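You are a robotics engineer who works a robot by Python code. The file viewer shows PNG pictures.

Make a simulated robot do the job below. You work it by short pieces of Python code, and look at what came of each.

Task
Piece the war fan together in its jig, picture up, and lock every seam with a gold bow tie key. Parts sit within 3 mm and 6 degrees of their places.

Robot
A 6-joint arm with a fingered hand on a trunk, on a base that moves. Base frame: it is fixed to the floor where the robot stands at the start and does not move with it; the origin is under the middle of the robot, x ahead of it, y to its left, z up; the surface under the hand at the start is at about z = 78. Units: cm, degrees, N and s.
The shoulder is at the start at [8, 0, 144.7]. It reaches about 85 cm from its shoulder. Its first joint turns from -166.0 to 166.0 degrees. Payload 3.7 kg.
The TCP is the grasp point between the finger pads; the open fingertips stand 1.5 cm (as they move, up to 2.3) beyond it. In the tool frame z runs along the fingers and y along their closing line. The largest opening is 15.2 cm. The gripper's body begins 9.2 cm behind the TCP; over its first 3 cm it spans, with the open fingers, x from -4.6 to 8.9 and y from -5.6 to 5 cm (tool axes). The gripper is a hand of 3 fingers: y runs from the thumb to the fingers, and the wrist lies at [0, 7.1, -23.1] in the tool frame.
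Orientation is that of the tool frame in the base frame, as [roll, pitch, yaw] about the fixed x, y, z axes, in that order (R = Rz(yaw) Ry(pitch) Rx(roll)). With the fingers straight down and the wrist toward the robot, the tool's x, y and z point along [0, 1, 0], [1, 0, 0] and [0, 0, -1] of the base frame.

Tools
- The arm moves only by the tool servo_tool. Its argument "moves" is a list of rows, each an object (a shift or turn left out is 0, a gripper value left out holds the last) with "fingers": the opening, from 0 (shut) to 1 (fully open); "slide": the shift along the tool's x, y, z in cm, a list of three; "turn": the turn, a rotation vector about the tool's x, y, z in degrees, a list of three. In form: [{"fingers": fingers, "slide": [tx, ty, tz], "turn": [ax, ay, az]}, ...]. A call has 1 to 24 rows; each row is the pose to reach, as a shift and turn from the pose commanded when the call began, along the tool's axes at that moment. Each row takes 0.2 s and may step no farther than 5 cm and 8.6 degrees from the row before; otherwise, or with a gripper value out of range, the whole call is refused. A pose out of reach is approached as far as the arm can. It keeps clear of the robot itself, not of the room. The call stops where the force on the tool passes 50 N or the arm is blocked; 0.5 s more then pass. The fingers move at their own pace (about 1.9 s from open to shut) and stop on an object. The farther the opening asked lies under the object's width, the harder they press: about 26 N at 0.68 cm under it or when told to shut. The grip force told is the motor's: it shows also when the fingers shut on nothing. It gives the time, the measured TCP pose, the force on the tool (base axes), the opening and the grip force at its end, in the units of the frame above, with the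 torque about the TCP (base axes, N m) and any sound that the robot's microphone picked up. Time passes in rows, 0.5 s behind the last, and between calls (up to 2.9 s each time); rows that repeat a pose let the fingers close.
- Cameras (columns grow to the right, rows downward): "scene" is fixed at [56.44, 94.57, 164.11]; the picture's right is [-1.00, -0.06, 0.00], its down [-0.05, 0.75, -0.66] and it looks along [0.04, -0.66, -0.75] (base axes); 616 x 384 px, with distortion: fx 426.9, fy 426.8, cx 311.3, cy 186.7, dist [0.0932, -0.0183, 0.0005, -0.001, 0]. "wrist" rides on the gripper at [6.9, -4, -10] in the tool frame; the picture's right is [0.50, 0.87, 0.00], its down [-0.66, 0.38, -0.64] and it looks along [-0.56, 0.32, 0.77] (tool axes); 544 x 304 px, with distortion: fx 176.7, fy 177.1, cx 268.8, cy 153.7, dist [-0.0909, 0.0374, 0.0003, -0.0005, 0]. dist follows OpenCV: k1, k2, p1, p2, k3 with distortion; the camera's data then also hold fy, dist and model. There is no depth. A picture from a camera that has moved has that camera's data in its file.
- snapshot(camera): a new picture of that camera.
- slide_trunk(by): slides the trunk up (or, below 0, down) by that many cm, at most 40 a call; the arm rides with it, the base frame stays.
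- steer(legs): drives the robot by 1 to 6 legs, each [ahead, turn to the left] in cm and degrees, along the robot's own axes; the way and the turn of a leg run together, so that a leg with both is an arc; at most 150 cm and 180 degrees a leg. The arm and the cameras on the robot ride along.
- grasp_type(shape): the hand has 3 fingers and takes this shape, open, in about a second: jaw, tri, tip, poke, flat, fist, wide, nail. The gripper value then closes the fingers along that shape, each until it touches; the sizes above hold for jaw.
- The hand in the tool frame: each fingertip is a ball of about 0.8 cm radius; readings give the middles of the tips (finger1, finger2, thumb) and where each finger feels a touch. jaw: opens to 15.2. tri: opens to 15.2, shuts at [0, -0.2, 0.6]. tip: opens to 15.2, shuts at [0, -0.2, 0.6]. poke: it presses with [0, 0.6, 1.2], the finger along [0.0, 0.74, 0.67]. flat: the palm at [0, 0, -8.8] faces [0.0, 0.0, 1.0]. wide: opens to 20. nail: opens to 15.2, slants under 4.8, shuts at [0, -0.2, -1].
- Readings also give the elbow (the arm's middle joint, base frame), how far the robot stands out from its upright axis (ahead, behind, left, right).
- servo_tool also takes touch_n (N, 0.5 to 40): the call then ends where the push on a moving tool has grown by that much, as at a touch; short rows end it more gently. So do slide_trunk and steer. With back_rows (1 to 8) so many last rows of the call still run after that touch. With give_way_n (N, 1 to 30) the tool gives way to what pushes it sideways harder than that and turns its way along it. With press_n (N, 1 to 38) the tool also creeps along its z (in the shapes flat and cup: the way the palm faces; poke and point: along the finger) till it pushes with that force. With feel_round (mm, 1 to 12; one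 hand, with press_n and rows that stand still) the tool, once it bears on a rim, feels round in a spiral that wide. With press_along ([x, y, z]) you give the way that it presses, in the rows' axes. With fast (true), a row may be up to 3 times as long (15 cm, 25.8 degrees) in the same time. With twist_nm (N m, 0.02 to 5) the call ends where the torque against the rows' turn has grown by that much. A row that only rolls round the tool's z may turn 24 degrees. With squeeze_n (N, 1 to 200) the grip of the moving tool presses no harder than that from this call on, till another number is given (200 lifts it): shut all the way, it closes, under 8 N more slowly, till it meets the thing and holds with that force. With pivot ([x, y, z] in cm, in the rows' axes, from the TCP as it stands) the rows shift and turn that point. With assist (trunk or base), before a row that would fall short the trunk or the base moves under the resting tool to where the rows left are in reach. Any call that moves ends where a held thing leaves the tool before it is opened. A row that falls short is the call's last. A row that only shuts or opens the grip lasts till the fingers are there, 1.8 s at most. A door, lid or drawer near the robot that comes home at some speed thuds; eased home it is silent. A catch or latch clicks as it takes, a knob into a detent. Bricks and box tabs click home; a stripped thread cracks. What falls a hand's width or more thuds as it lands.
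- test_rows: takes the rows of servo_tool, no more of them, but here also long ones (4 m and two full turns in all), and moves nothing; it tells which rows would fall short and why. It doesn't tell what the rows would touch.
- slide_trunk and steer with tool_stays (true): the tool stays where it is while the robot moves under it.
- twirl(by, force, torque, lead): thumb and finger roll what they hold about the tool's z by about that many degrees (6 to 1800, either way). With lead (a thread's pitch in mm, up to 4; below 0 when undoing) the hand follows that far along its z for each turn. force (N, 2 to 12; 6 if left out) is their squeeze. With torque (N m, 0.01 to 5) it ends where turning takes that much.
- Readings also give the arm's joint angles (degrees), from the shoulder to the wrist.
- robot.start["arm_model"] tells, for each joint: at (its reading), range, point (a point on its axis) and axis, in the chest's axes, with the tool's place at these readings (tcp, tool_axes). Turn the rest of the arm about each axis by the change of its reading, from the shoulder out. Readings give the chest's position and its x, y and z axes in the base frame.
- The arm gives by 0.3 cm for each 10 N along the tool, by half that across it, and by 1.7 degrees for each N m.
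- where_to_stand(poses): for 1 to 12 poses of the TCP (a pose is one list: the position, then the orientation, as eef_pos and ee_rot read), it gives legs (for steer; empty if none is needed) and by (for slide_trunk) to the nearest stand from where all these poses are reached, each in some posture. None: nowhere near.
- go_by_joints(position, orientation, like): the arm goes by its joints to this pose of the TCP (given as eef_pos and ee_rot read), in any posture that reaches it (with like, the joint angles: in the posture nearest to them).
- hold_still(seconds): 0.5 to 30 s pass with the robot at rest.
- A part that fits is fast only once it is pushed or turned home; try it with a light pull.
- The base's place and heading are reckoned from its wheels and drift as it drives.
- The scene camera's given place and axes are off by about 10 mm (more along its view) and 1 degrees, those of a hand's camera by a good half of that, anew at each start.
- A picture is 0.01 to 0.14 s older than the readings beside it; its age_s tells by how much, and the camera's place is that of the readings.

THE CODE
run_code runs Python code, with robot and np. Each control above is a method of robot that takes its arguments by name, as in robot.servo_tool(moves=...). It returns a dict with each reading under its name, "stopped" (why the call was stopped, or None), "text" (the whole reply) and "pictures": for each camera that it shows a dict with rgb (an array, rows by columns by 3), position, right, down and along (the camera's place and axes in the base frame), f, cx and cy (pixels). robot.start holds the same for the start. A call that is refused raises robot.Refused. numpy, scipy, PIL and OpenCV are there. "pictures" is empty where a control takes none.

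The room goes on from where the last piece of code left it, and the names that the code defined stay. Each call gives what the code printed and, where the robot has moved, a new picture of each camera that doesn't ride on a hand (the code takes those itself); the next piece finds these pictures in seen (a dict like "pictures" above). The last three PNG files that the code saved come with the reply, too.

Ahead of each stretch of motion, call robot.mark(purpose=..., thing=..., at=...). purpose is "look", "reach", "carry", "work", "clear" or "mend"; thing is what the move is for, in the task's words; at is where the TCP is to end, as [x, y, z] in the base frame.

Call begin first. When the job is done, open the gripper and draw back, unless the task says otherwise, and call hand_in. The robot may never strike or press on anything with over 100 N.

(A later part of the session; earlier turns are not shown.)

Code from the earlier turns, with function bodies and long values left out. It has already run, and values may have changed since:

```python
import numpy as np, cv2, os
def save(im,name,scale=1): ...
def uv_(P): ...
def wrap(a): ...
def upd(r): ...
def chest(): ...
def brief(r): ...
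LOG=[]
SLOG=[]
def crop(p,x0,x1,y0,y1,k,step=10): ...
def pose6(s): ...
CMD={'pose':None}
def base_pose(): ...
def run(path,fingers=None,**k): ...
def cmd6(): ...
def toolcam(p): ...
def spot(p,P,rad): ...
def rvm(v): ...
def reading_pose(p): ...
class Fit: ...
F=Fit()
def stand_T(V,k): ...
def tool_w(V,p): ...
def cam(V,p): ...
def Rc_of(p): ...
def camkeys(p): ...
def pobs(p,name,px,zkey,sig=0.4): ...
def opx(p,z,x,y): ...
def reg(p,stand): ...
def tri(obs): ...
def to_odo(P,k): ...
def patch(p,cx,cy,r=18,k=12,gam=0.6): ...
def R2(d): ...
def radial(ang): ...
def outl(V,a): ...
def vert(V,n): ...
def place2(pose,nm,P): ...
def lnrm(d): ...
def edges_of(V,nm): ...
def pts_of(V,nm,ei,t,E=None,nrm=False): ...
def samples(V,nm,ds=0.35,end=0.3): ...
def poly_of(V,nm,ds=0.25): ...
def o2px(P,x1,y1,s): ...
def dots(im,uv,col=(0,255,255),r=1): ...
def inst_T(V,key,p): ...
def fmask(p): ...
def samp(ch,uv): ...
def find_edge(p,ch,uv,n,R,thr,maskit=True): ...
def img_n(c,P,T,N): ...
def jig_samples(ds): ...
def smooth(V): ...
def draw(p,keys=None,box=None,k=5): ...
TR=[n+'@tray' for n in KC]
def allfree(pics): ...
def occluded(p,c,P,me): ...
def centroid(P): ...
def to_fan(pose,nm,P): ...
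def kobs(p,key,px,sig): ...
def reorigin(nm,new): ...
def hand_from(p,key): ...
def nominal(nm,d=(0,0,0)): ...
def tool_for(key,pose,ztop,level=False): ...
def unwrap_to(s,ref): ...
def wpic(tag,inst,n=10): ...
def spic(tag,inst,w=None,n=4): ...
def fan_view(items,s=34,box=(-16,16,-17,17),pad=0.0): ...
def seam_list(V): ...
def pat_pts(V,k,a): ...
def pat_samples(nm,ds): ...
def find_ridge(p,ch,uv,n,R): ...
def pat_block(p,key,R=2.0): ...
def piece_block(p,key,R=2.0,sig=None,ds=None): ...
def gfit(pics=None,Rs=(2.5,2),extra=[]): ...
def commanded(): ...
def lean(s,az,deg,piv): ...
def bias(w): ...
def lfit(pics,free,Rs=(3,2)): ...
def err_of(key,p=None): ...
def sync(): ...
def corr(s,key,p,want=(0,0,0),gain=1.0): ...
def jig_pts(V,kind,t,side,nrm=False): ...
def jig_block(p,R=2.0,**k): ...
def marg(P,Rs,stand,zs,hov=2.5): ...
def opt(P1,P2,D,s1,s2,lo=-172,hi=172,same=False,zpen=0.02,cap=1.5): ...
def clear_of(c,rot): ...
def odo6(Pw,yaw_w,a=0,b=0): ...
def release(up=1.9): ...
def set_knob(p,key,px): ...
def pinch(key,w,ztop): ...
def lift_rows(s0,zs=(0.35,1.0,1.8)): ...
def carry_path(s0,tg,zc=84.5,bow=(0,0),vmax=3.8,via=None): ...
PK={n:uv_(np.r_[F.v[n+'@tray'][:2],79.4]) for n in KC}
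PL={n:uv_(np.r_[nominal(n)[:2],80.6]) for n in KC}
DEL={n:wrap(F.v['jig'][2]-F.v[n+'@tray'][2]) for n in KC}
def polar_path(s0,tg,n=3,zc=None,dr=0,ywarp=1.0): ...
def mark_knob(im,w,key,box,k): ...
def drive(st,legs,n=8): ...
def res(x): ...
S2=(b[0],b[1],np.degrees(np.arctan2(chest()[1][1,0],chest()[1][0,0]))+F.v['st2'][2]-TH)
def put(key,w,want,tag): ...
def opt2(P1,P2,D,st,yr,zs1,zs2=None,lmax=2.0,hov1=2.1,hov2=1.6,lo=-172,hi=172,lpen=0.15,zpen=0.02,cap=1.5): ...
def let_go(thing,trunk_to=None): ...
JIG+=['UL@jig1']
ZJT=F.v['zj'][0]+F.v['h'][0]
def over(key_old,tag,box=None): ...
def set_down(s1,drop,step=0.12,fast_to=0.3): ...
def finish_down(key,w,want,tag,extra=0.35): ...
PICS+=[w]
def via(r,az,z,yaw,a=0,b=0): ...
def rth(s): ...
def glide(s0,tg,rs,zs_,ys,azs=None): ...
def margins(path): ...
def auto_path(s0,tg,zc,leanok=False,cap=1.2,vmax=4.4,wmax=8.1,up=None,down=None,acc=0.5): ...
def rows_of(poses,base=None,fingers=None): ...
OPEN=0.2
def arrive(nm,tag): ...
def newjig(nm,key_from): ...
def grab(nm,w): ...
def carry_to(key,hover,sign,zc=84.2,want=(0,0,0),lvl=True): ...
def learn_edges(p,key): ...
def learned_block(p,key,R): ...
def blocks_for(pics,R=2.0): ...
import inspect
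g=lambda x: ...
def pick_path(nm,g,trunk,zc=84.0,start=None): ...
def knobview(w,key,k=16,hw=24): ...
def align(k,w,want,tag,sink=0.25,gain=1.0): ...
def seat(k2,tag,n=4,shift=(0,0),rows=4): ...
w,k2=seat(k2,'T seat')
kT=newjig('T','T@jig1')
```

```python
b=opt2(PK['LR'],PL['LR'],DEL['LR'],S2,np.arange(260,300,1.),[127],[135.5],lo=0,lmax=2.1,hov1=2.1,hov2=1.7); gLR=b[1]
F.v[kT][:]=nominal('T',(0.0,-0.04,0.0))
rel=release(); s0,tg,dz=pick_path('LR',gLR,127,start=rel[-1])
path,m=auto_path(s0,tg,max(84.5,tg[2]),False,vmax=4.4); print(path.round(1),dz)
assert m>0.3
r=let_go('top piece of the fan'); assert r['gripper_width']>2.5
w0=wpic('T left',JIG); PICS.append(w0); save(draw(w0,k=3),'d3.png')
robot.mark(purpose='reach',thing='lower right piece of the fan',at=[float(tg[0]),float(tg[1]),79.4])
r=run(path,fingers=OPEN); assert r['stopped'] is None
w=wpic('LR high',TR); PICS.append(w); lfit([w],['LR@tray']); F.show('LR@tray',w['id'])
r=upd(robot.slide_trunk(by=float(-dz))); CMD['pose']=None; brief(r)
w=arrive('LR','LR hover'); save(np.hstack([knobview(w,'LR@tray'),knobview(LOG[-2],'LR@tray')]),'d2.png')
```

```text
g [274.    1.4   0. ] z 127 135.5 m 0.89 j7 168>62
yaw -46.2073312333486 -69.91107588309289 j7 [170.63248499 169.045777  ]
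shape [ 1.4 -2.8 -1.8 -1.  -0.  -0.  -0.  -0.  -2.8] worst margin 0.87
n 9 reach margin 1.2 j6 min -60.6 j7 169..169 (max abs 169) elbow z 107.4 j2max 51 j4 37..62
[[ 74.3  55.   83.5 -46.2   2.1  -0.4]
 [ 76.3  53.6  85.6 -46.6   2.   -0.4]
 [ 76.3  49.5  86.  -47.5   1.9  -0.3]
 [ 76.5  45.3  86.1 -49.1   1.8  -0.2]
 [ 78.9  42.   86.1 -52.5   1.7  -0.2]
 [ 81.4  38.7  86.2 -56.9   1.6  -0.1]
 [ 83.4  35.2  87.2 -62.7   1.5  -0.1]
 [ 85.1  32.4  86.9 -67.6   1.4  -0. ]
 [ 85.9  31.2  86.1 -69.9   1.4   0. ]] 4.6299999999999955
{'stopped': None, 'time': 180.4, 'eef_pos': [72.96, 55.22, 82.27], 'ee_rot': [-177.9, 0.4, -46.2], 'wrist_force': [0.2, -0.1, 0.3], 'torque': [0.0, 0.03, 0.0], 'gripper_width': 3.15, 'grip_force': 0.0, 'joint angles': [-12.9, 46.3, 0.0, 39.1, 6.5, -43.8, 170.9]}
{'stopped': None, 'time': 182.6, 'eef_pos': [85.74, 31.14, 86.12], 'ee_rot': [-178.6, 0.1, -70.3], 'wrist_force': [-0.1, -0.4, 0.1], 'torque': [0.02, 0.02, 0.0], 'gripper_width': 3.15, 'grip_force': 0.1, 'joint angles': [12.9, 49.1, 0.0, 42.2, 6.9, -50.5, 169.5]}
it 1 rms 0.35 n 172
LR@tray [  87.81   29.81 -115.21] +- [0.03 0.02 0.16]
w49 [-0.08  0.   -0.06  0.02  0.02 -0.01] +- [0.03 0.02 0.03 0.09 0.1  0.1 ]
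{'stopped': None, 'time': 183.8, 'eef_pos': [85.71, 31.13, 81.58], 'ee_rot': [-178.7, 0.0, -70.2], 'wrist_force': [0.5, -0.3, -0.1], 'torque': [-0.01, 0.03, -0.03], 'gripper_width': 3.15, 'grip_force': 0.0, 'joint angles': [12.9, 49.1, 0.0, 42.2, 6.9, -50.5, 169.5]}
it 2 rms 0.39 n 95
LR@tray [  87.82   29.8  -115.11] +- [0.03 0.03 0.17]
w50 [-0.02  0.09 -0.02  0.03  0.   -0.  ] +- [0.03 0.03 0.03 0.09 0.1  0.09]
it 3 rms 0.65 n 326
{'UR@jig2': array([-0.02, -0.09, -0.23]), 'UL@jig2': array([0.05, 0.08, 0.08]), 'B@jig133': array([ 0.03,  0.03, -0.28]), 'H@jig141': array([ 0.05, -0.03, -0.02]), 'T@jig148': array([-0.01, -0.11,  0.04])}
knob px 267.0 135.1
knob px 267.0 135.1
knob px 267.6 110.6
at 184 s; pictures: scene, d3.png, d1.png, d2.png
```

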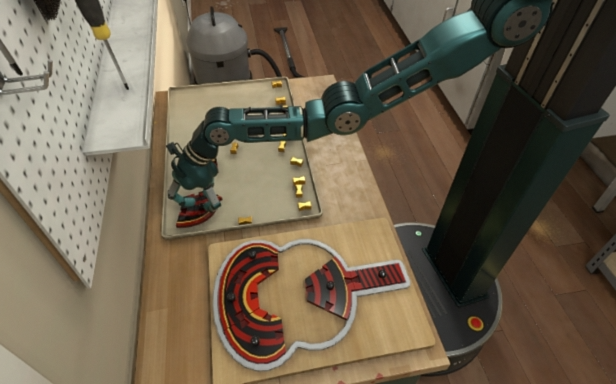

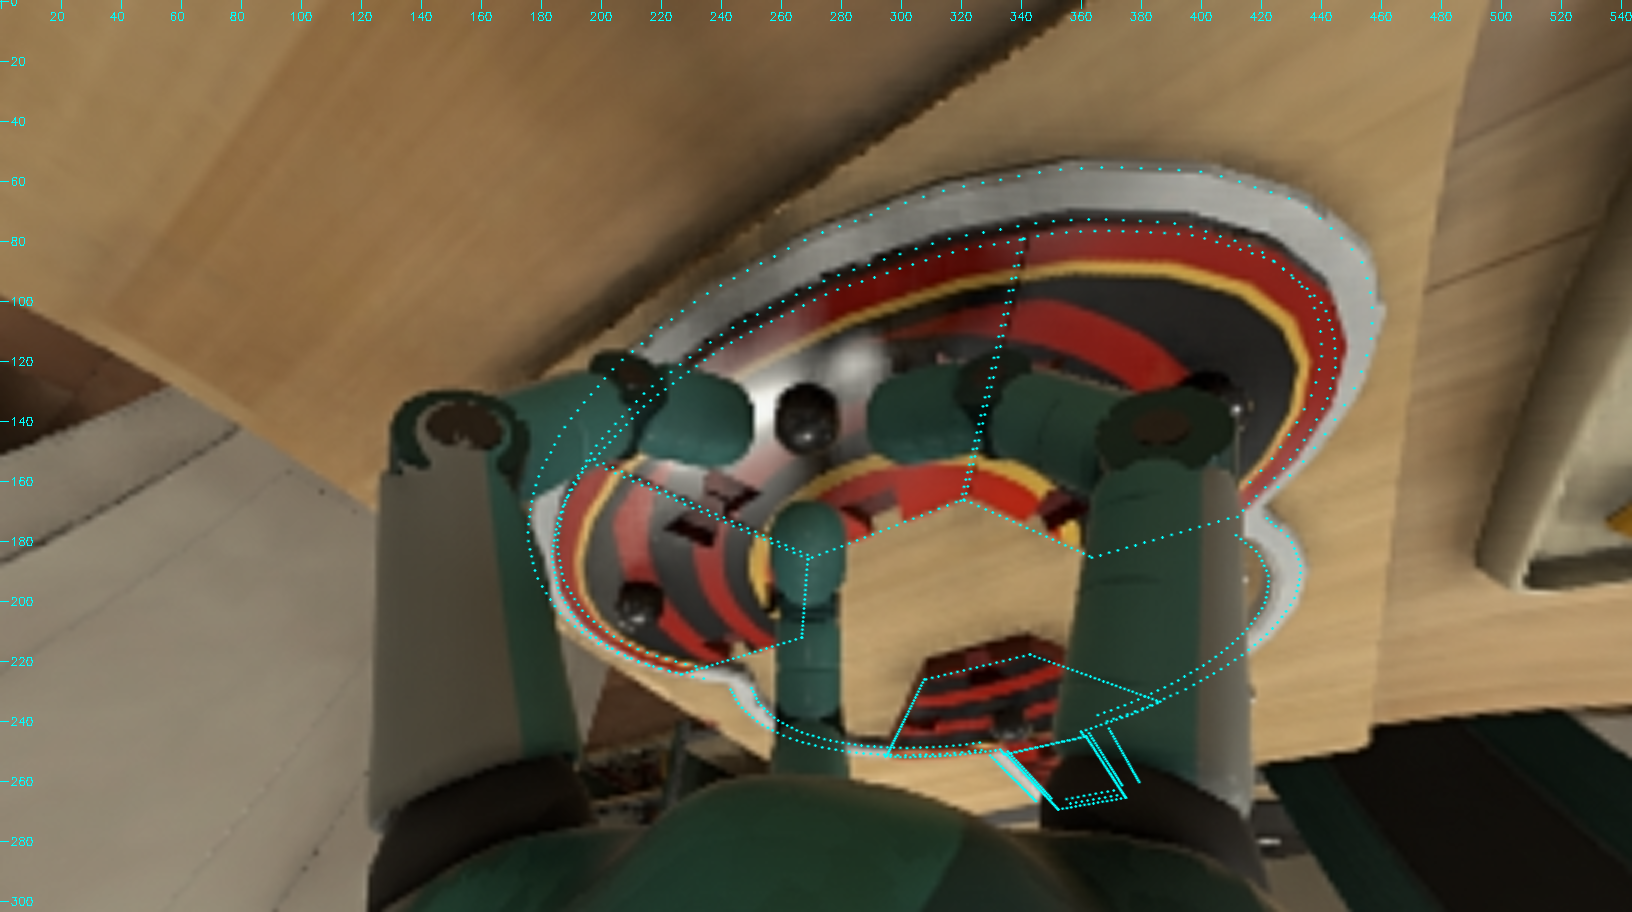

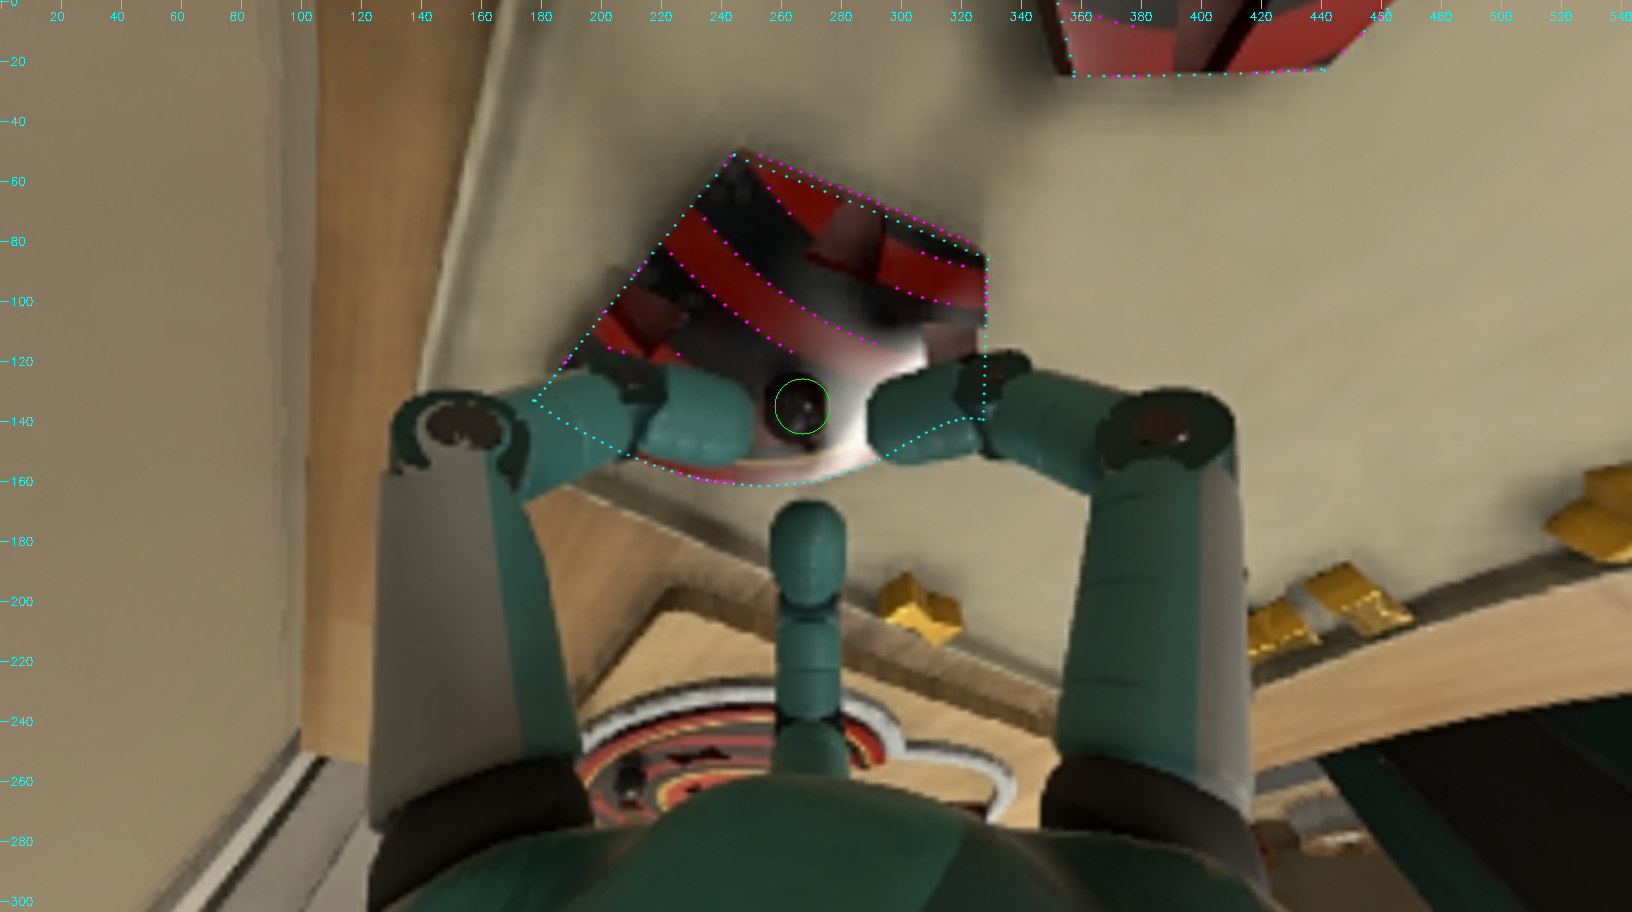

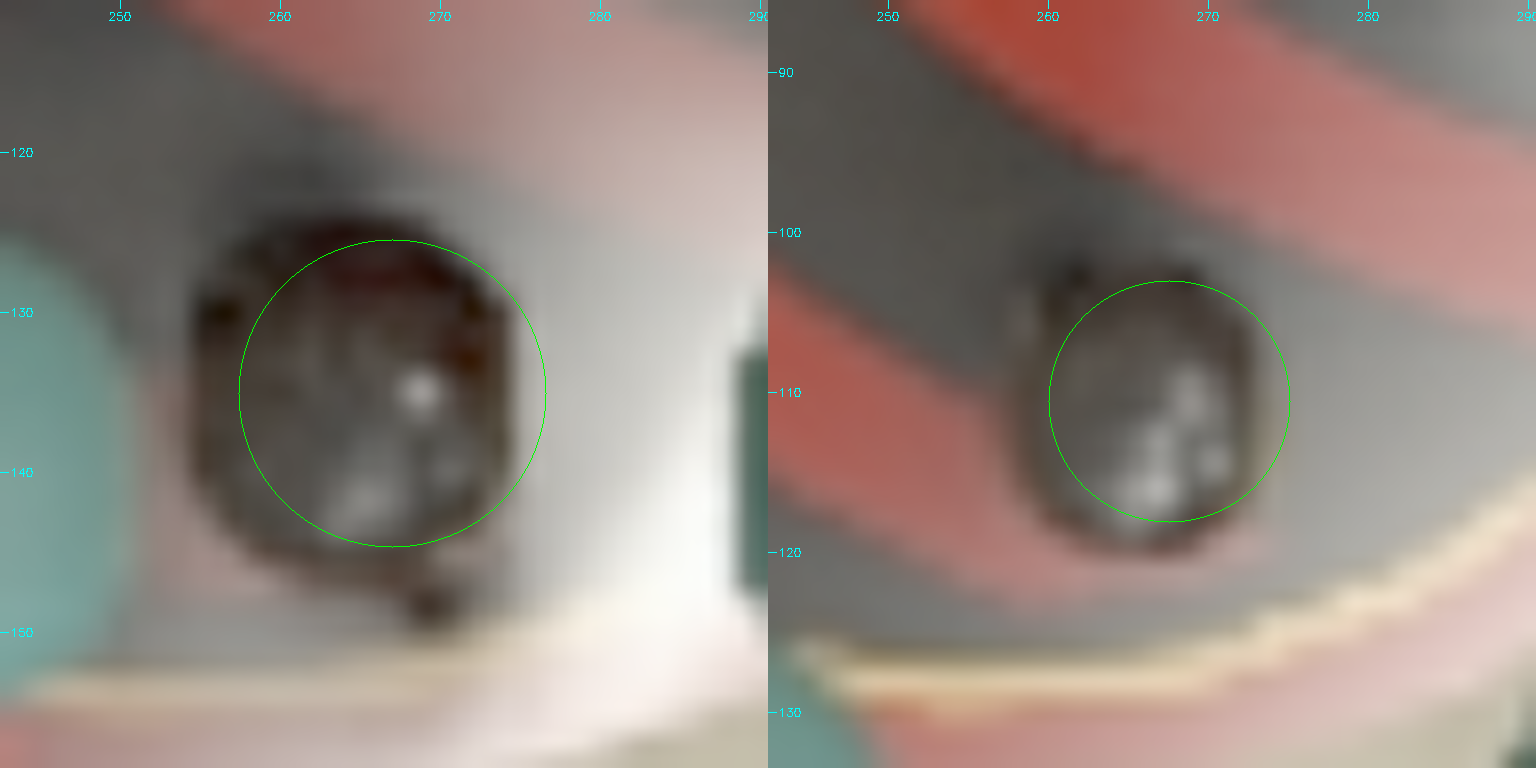

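```python
set_knob(w,'LR@tray',(264.5,136.3)); good=grab('LR',w)
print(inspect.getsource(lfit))
for n in ['features','feats','edge_feats','blocks','find_edge','collect','gather']:
    if n in globals(): print(n)
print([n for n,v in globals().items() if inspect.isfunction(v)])
```

```text
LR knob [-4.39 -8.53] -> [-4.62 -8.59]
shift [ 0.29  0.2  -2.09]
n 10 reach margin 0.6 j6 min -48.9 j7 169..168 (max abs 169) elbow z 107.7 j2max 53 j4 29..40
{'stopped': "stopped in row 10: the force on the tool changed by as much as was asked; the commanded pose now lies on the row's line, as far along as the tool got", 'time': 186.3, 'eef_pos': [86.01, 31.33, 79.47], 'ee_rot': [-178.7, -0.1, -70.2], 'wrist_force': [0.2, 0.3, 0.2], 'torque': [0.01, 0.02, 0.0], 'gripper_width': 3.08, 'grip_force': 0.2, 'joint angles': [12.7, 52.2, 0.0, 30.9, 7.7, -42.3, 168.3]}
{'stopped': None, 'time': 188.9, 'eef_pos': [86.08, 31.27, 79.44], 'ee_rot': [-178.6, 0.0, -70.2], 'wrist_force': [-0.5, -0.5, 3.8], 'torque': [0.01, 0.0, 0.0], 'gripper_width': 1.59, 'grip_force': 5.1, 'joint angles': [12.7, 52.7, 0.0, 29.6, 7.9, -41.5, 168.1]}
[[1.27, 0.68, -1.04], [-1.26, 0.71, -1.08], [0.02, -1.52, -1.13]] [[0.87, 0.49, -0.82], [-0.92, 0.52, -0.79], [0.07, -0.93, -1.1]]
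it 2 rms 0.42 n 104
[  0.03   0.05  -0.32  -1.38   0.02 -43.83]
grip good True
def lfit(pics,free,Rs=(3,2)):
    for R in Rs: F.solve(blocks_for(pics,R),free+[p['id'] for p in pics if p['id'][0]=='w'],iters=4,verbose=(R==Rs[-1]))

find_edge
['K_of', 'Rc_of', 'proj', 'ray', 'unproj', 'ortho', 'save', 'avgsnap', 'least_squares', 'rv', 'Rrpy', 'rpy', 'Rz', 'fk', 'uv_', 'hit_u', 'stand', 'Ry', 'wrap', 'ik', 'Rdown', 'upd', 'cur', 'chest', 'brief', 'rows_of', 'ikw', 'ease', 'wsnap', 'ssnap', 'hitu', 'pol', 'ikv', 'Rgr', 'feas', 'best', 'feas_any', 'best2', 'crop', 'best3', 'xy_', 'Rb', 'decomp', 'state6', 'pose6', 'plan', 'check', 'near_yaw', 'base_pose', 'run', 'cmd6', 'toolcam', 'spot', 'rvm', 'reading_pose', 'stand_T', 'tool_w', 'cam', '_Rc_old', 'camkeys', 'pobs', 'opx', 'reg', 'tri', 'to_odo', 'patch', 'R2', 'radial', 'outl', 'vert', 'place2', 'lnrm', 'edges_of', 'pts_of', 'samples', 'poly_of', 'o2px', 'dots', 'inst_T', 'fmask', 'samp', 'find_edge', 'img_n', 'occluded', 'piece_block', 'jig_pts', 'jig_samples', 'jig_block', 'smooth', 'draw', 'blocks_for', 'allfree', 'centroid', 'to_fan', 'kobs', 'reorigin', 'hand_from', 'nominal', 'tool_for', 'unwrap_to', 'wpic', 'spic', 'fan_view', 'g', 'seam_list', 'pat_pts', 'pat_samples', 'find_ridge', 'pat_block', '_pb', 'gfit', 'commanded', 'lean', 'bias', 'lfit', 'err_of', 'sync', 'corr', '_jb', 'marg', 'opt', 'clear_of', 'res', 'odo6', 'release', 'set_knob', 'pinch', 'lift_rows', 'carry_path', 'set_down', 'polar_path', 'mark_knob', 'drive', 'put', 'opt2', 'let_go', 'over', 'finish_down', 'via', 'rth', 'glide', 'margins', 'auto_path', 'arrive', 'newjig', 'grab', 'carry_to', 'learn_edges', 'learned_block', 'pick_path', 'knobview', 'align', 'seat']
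at 189 s; pictures: scene, d2.png
```

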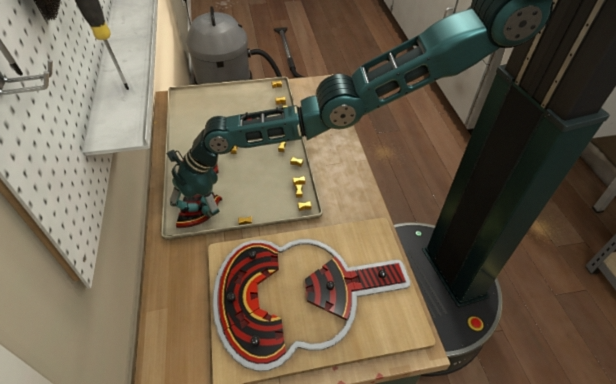

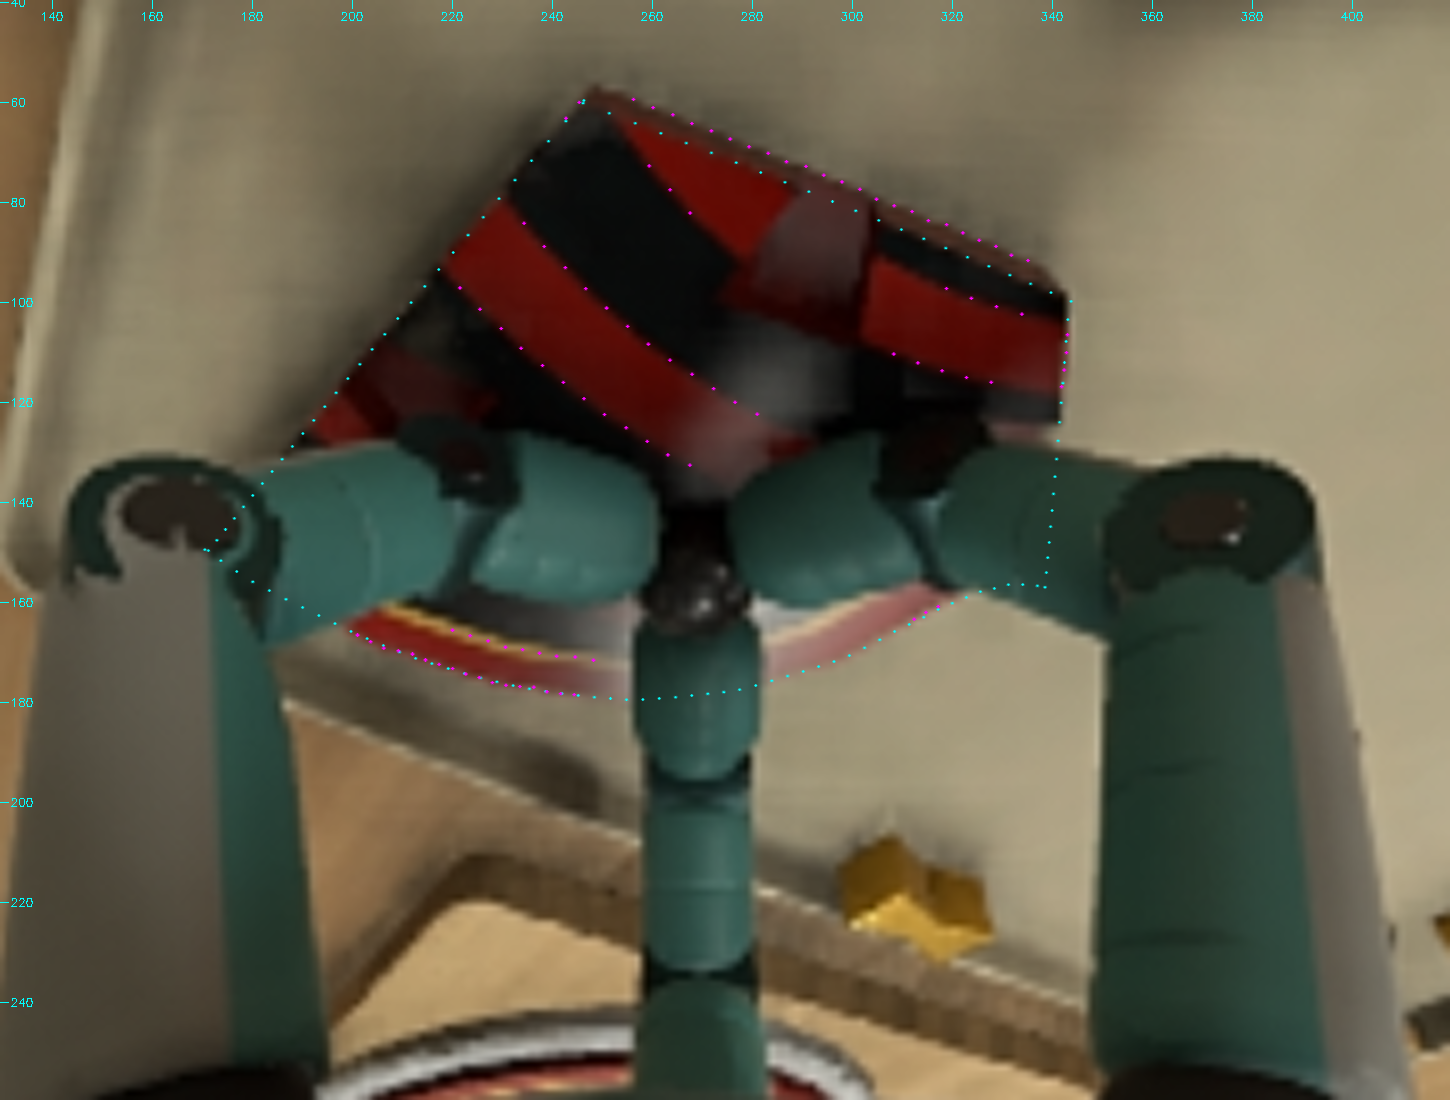

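```python
lfit([w0],[x for x in JIG if x!='jig']); print({k:err_of(k)[:3] for k in JIG if k!='jig'}); F.show(w0['id'])
sync(); s0=cmd6(); tgp=tool_for('LR@hand',nominal('LR'),ZJT+1.5,True)
robot.mark(purpose='carry',thing='lower right piece of the fan',at=[float(tgp[0]),float(tgp[1]),80.6])
r=run(lift_rows(s0,(0.35,1.0,1.6))); assert r['stopped'] is None
r=upd(robot.slide_trunk(by=float(135.5-chest()[0][2]))); CMD['pose']=None; brief(r)
def carry_down(key,hover,sign,zc=84.2,want=(0,0,0)):
    nm=key.split('@')[0]; sync(); s0=cmd6()
    tg=tool_for(key,nominal(nm,want),ZJT+hover,True); d=(tg[3]-s0[3])%360; tg[3]=s0[3]+(d if sign>0 else d-360)
    return auto_path(s0,tg,zc,False,vmax=4.0,wmax=7.8,acc=0.42)
path,m=carry_down('LR@hand',1.55,+1,zc=85.5); print(path.round(1),m)
```

```text
it 3 rms 0.6 n 423
{'UR@jig2': array([-0.05, -0.08,  0.22]), 'UL@jig2': array([-0.06,  0.08,  0.35]), 'B@jig133': array([ 0.06, -0.09, -0.33]), 'H@jig141': array([ 0.05, -0.03, -0.02]), 'T@jig148': array([-0.08,  0.06,  0.83])}
w48 [-0.15  0.11 -0.02  0.02 -0.26  0.04] +- [0.01 0.02 0.02 0.05 0.07 0.07]
{'stopped': None, 'time': 189.9, 'eef_pos': [85.99, 31.22, 80.82], 'ee_rot': [-178.7, 0.0, -70.2], 'wrist_force': [0.1, 0.1, -0.2], 'torque': [0.03, 0.04, 0.0], 'gripper_width': 1.56, 'grip_force': 5.0, 'joint angles': [12.7, 50.6, 0.0, 37.5, 7.1, -47.2, 169.1]}
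{'stopped': None, 'time': 191.6, 'eef_pos': [86.07, 31.22, 89.15], 'ee_rot': [-178.7, -0.1, -70.2], 'wrist_force': [-0.5, 0.9, -0.9], 'torque': [0.0, 0.0, 0.01], 'gripper_width': 1.56, 'grip_force': 5.2, 'joint angles': [12.7, 50.5, 0.0, 37.4, 7.1, -47.2, 169.1]}
shape [ 0.2  0.5  0.7  1.  -0.  -0.  -0.  -0.  -0.1] worst margin 0.94
n 19 reach margin 1.6 j6 min -112.2 j7 166..66 (max abs 166) elbow z 107.6 j2max 50 j4 40..64
[[ 85.6  31.7  89.2 -67.6   1.3   0.1]
 [ 84.6  32.6  89.2 -62.5   1.3   0.1]
 [ 83.2  33.8  89.2 -54.8   1.3   0.1]
 [ 81.7  34.9  89.  -47.1   1.3   0.1]
 [ 80.2  36.   88.5 -39.4   1.3   0.1]
 [ 78.6  37.   87.9 -31.8   1.3   0.1]
 [ 77.1  37.9  87.5 -24.1   1.3   0.1]
 [ 75.6  38.7  87.1 -16.4   1.3   0.1]
 [ 74.   39.5  86.8  -8.7   1.3   0. ]
 [ 72.5  40.2  86.5  -1.1   1.3   0. ]
 [ 70.9  40.8  86.3   6.6   1.3   0. ]
 [ 69.4  41.4  86.1  14.3   1.3   0. ]
 [ 67.9  42.   85.9  22.    1.4   0. ]
 [ 66.5  42.6  85.8  29.7   1.4   0. ]
 [ 65.1  43.   85.7  37.3   1.4   0. ]
 [ 63.4  43.1  85.5  45.    1.4  -0. ]
 [ 61.6  43.1  84.2  52.7   1.4  -0. ]
 [ 60.3  43.1  82.8  57.8   1.4  -0. ]
 [ 59.6  43.   82.   60.4   1.4  -0. ]] 0.936410788604808
at 192 s; pictures: scene
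```

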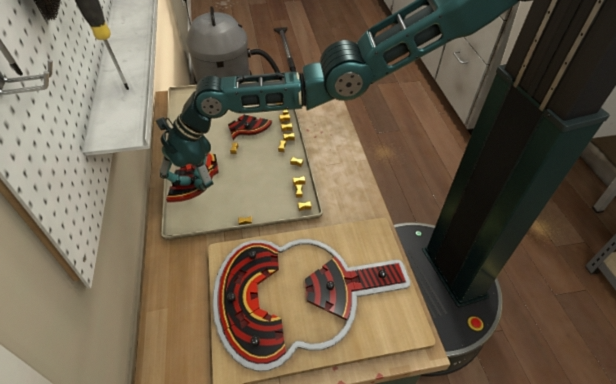

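```python
r=run(path)
if r['stopped'] is None:
    w,k=over('LR@hand','LR over')
    lfit([w,PICS[-1] if False else SLOG[-1]],[k]+[x for x in JIG if x[:2] in('UR','B@')],Rs=(2.5,2)); print({kk:err_of(kk,w)[:4] for kk in JIG+[k] if kk!='jig'}); save(draw(w,k=3),'d1.png')
```

```text
{'stopped': None, 'time': 195.8, 'eef_pos': [59.57, 43.03, 81.87], 'ee_rot': [-178.6, -0.2, 60.2], 'wrist_force': [-0.3, 0.4, -1.0], 'torque': [0.0, 0.0, -0.02], 'gripper_width': 1.56, 'grip_force': 5.6, 'joint angles': [-3.5, 29.6, 0.0, 62.0, 37.1, -111.8, 65.6]}
it 3 rms 0.49 n 414
LR@hand152 [  0.02   0.    -0.26  -1.99  -0.21 -44.29] +- [0.02 0.04 0.03 0.53 0.32 0.21]
w52 [-0.22  0.07 -0.02 -0.11  0.17  0.  ] +- [0.01 0.01 0.01 0.07 0.03 0.03]
LR over [-0.25  0.18 -0.6  82.1  -0.36  0.48]
it 3 rms 0.43 n 419
{'UR@jig2': array([-0.03,  0.01,  0.16, 80.8 ]), 'UL@jig2': array([-0.06,  0.08,  0.35, 80.8 ]), 'B@jig133': array([ 0.01,  0.01, -0.18, 80.8 ]), 'H@jig141': array([ 0.05, -0.03, -0.02, 80.8 ]), 'T@jig148': array([-0.08,  0.06,  0.83, 80.8 ]), 'LR@hand152': array([-0.26,  0.22, -0.43, 82.1 ])}
at 196 s; pictures: scene, d1.png
```

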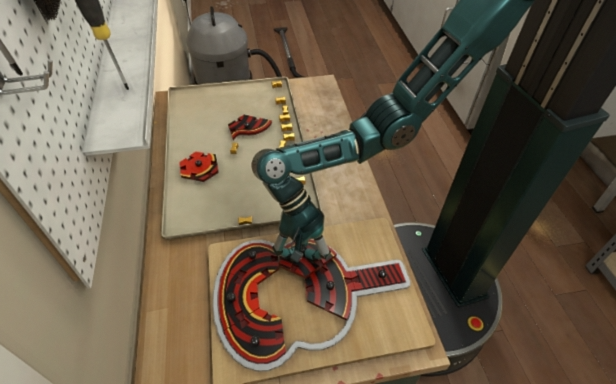

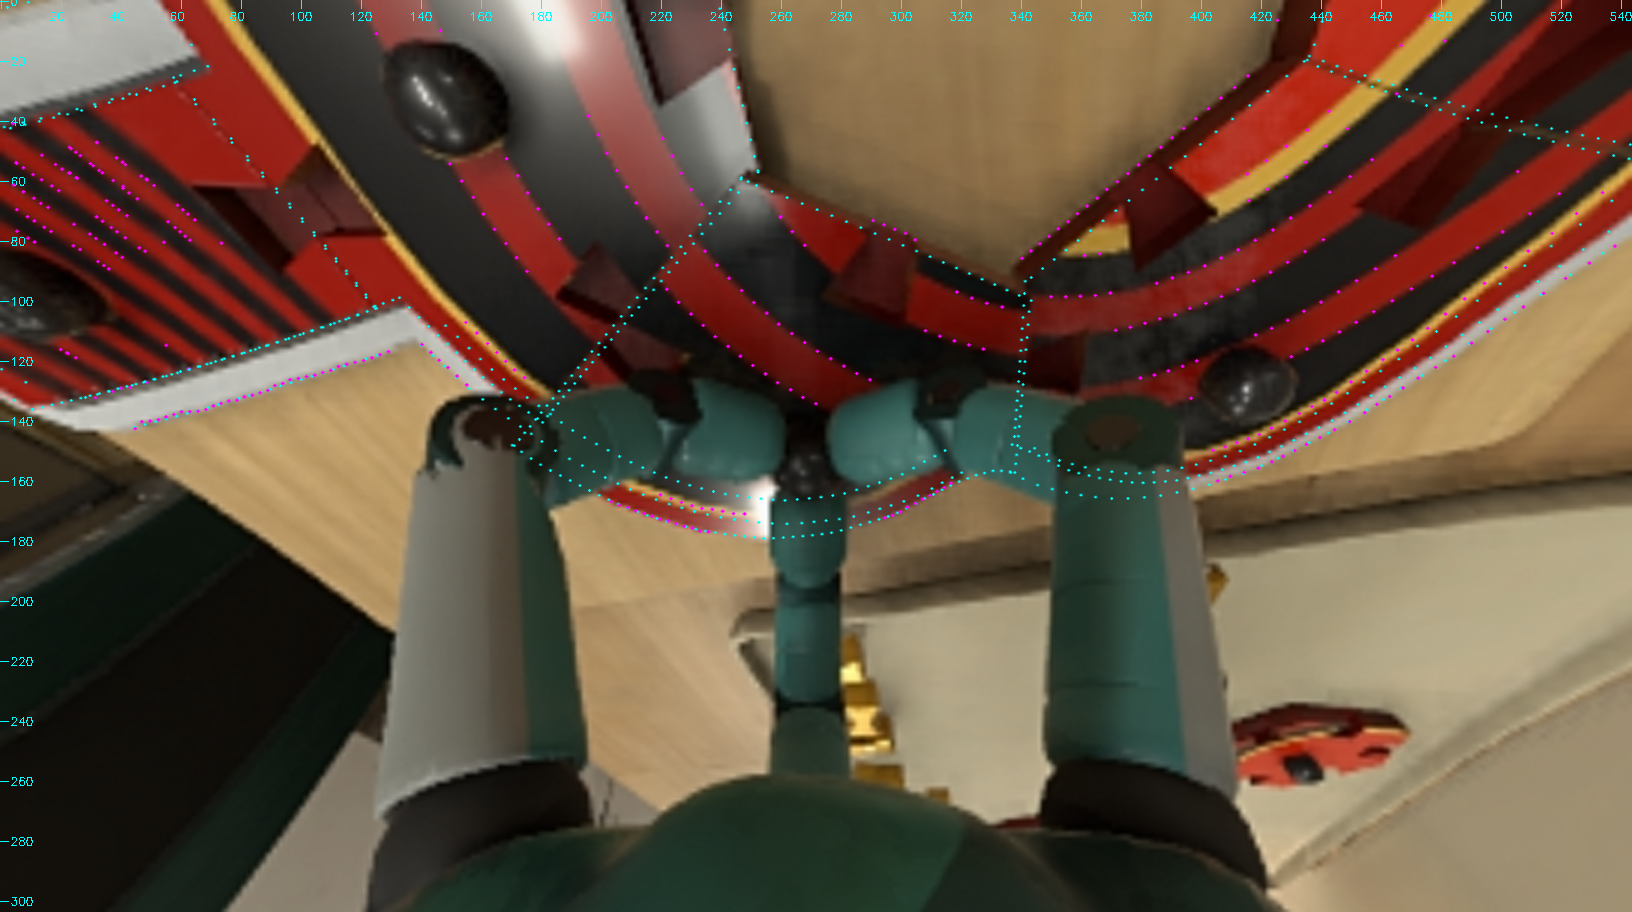

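```python
w,k=align(k,w,(-0.02,-0.02,0.0),'LR over2',sink=0.05)
lfit([w,SLOG[-1]],[k]+[x for x in JIG if x[:2] in('UR','B@')],Rs=(2.5,2)); print({kk:err_of(kk,w)[:4] for kk in JIG+[k] if kk!='jig'})
```

```text
n 2 reach margin 5.0 j6 min -112.0 j7 65..65 (max abs 65) elbow z 107.7 j2max 30 j4 61..61
{'stopped': None, 'time': 196.7, 'eef_pos': [59.96, 42.87, 81.8], 'ee_rot': [-178.5, 0.0, 60.8], 'wrist_force': [0.2, 0.8, -1.3], 'torque': [-0.01, 0.01, 0.01], 'gripper_width': 1.56, 'grip_force': 4.8, 'joint angles': [-3.1, 30.4, 0.0, 60.5, 36.7, -111.7, 64.5]}
it 2 rms 0.44 n 411
LR@hand153 [  0.01  -0.02  -0.25  -2.29  -0.43 -44.36] +- [0.01 0.03 0.02 0.49 0.3  0.19]
w53 [-0.24  0.09 -0.04 -0.06 -0.07  0.2 ] +- [0.01 0.01 0.01 0.07 0.03 0.02]
LR over2 [ 0.08 -0.03  0.04 82.05 -0.64  0.82]
it 1 rms 0.44 n 410
{'UR@jig2': array([-0.03,  0.  ,  0.26, 80.8 ]), 'UL@jig2': array([-0.06,  0.08,  0.35, 80.8 ]), 'B@jig133': array([ 0.01,  0.  , -0.22, 80.8 ]), 'H@jig141': array([ 0.05, -0.03, -0.02, 80.8 ]), 'T@jig148': array([-0.08,  0.06,  0.83, 80.8 ]), 'LR@hand153': array([ 0.08, -0.05,  0.06, 82.04])}
at 197 s; pictures: scene, d1.png
```

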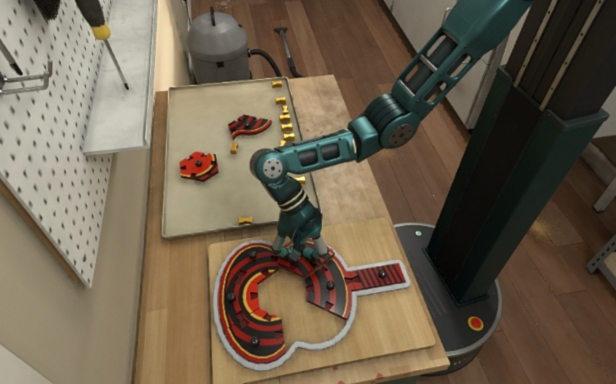

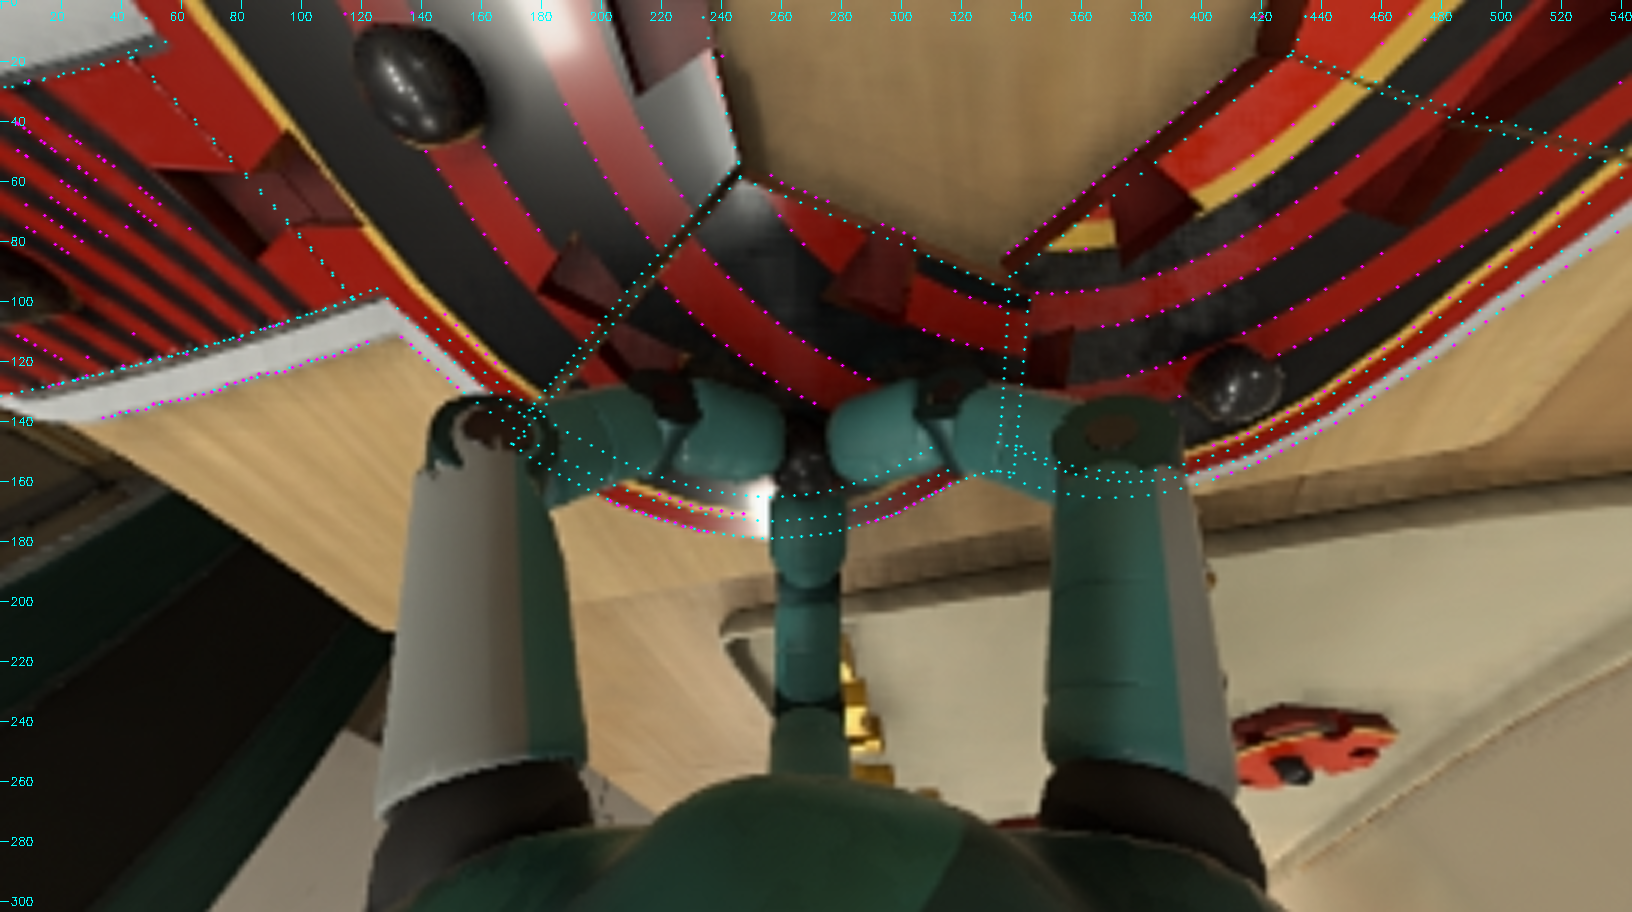

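```python
w,k2=put(k,w,(-0.02,-0.03,0.0),'LR down'); save(draw(w,k=3),'d1.png')
```

```text
n 11 reach margin 4.1 j6 min -112.0 j7 65..62 (max abs 65) elbow z 107.7 j2max 31 j4 56..61
{'stopped': "stopped in row 8: the force on the tool changed by as much as was asked; the commanded pose now lies on the row's line, as far along as the tool got", 'time': 198.7, 'eef_pos': [59.92, 42.88, 80.88], 'ee_rot': [-178.6, -0.1, 60.7], 'wrist_force': [-0.5, 1.3, -1.4], 'torque': [0.01, -0.02, -0.01], 'gripper_width': 1.54, 'grip_force': 4.8, 'joint angles': [-3.2, 30.5, 0.0, 58.3, 36.2, -110.0, 63.2]}
it 3 rms 0.5 n 325
LR down [ 0.06 -0.06  0.43 81.14 -0.58 -0.54] [[0.73, 0.41, -0.99], [-0.72, 0.43, -0.97], [0.0, -0.87, -1.14]]
at 199 s; pictures: scene, d1.png
```

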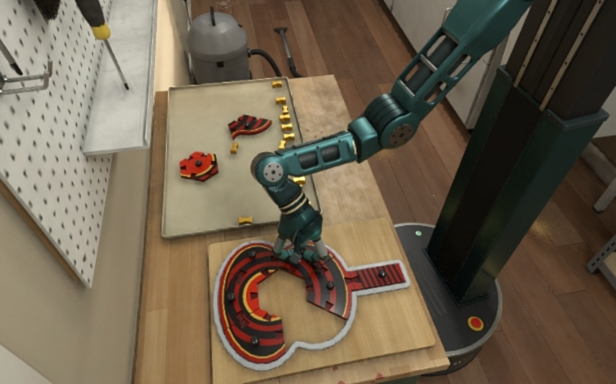

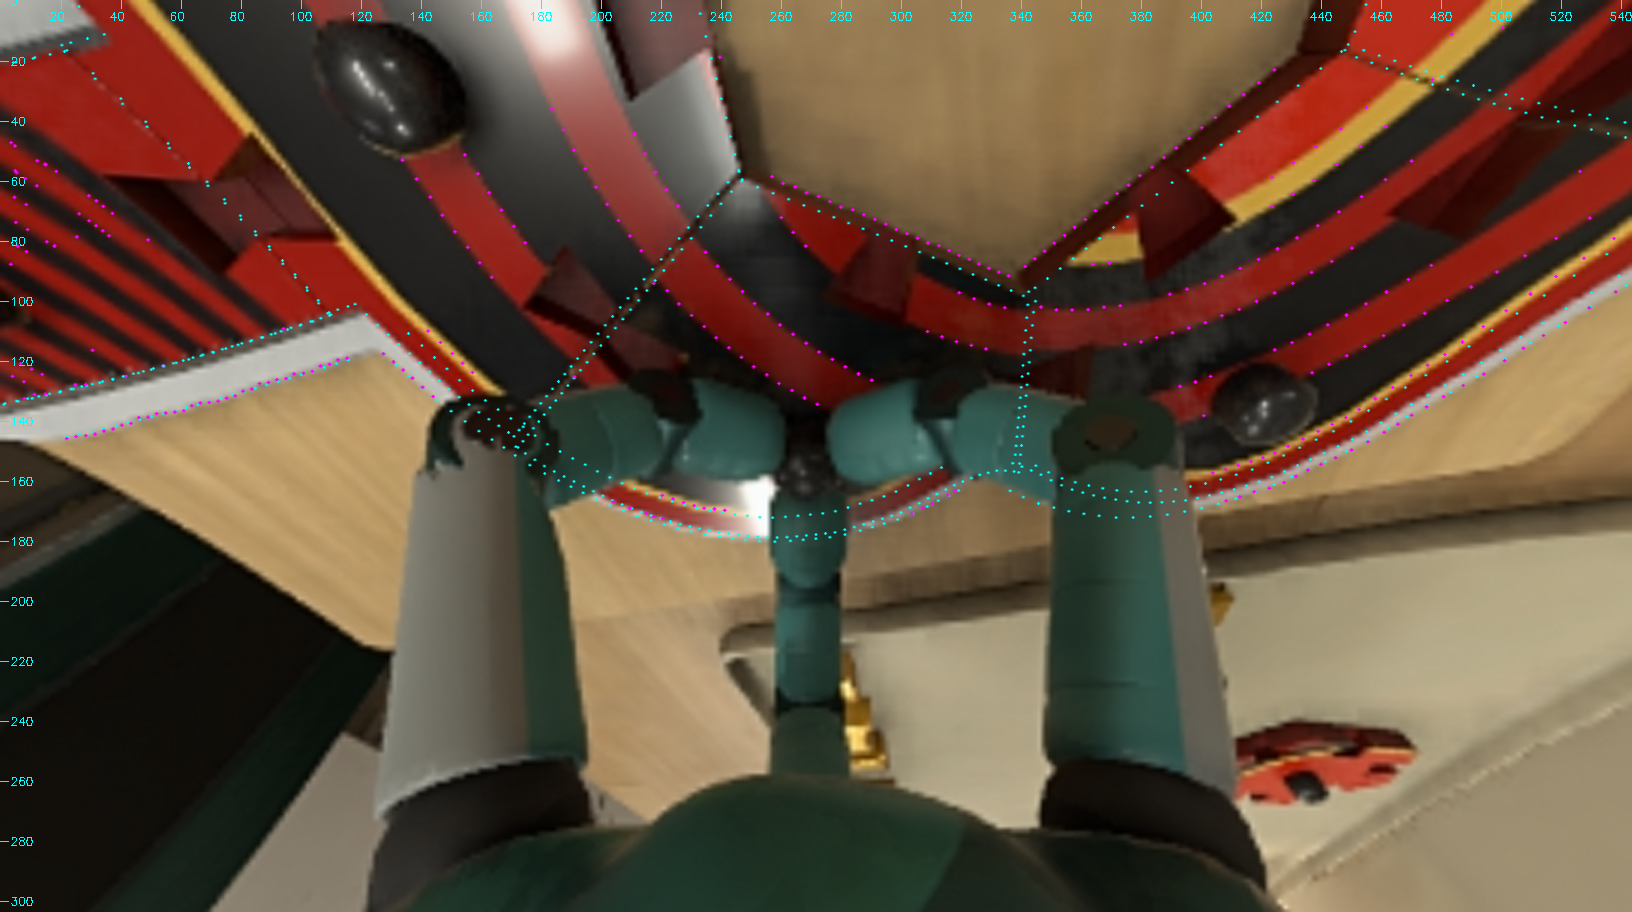

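```python
w,k2=seat(k2,'LR seat',shift=(-0.05,0.07)); save(draw(w,k=3),'d1.png')
```

```text
{'stopped': None, 'time': 200.2, 'eef_pos': [59.77, 43.02, 80.5], 'ee_rot': [-178.8, -0.2, 60.7], 'wrist_force': [0.0, 0.3, 3.3], 'torque': [-0.01, 0.0, -0.01], 'gripper_width': 1.6, 'grip_force': 4.6, 'joint angles': [-3.3, 30.5, 0.0, 57.3, 36.1, -109.2, 62.7]}
force (fan axes) [ 0.2 -0.3] 3.55
it 3 rms 0.49 n 333
LR seat [-0.05  0.02 -0.03 80.82 -0.39 -0.31]
at 200 s; pictures: scene, d1.png
```

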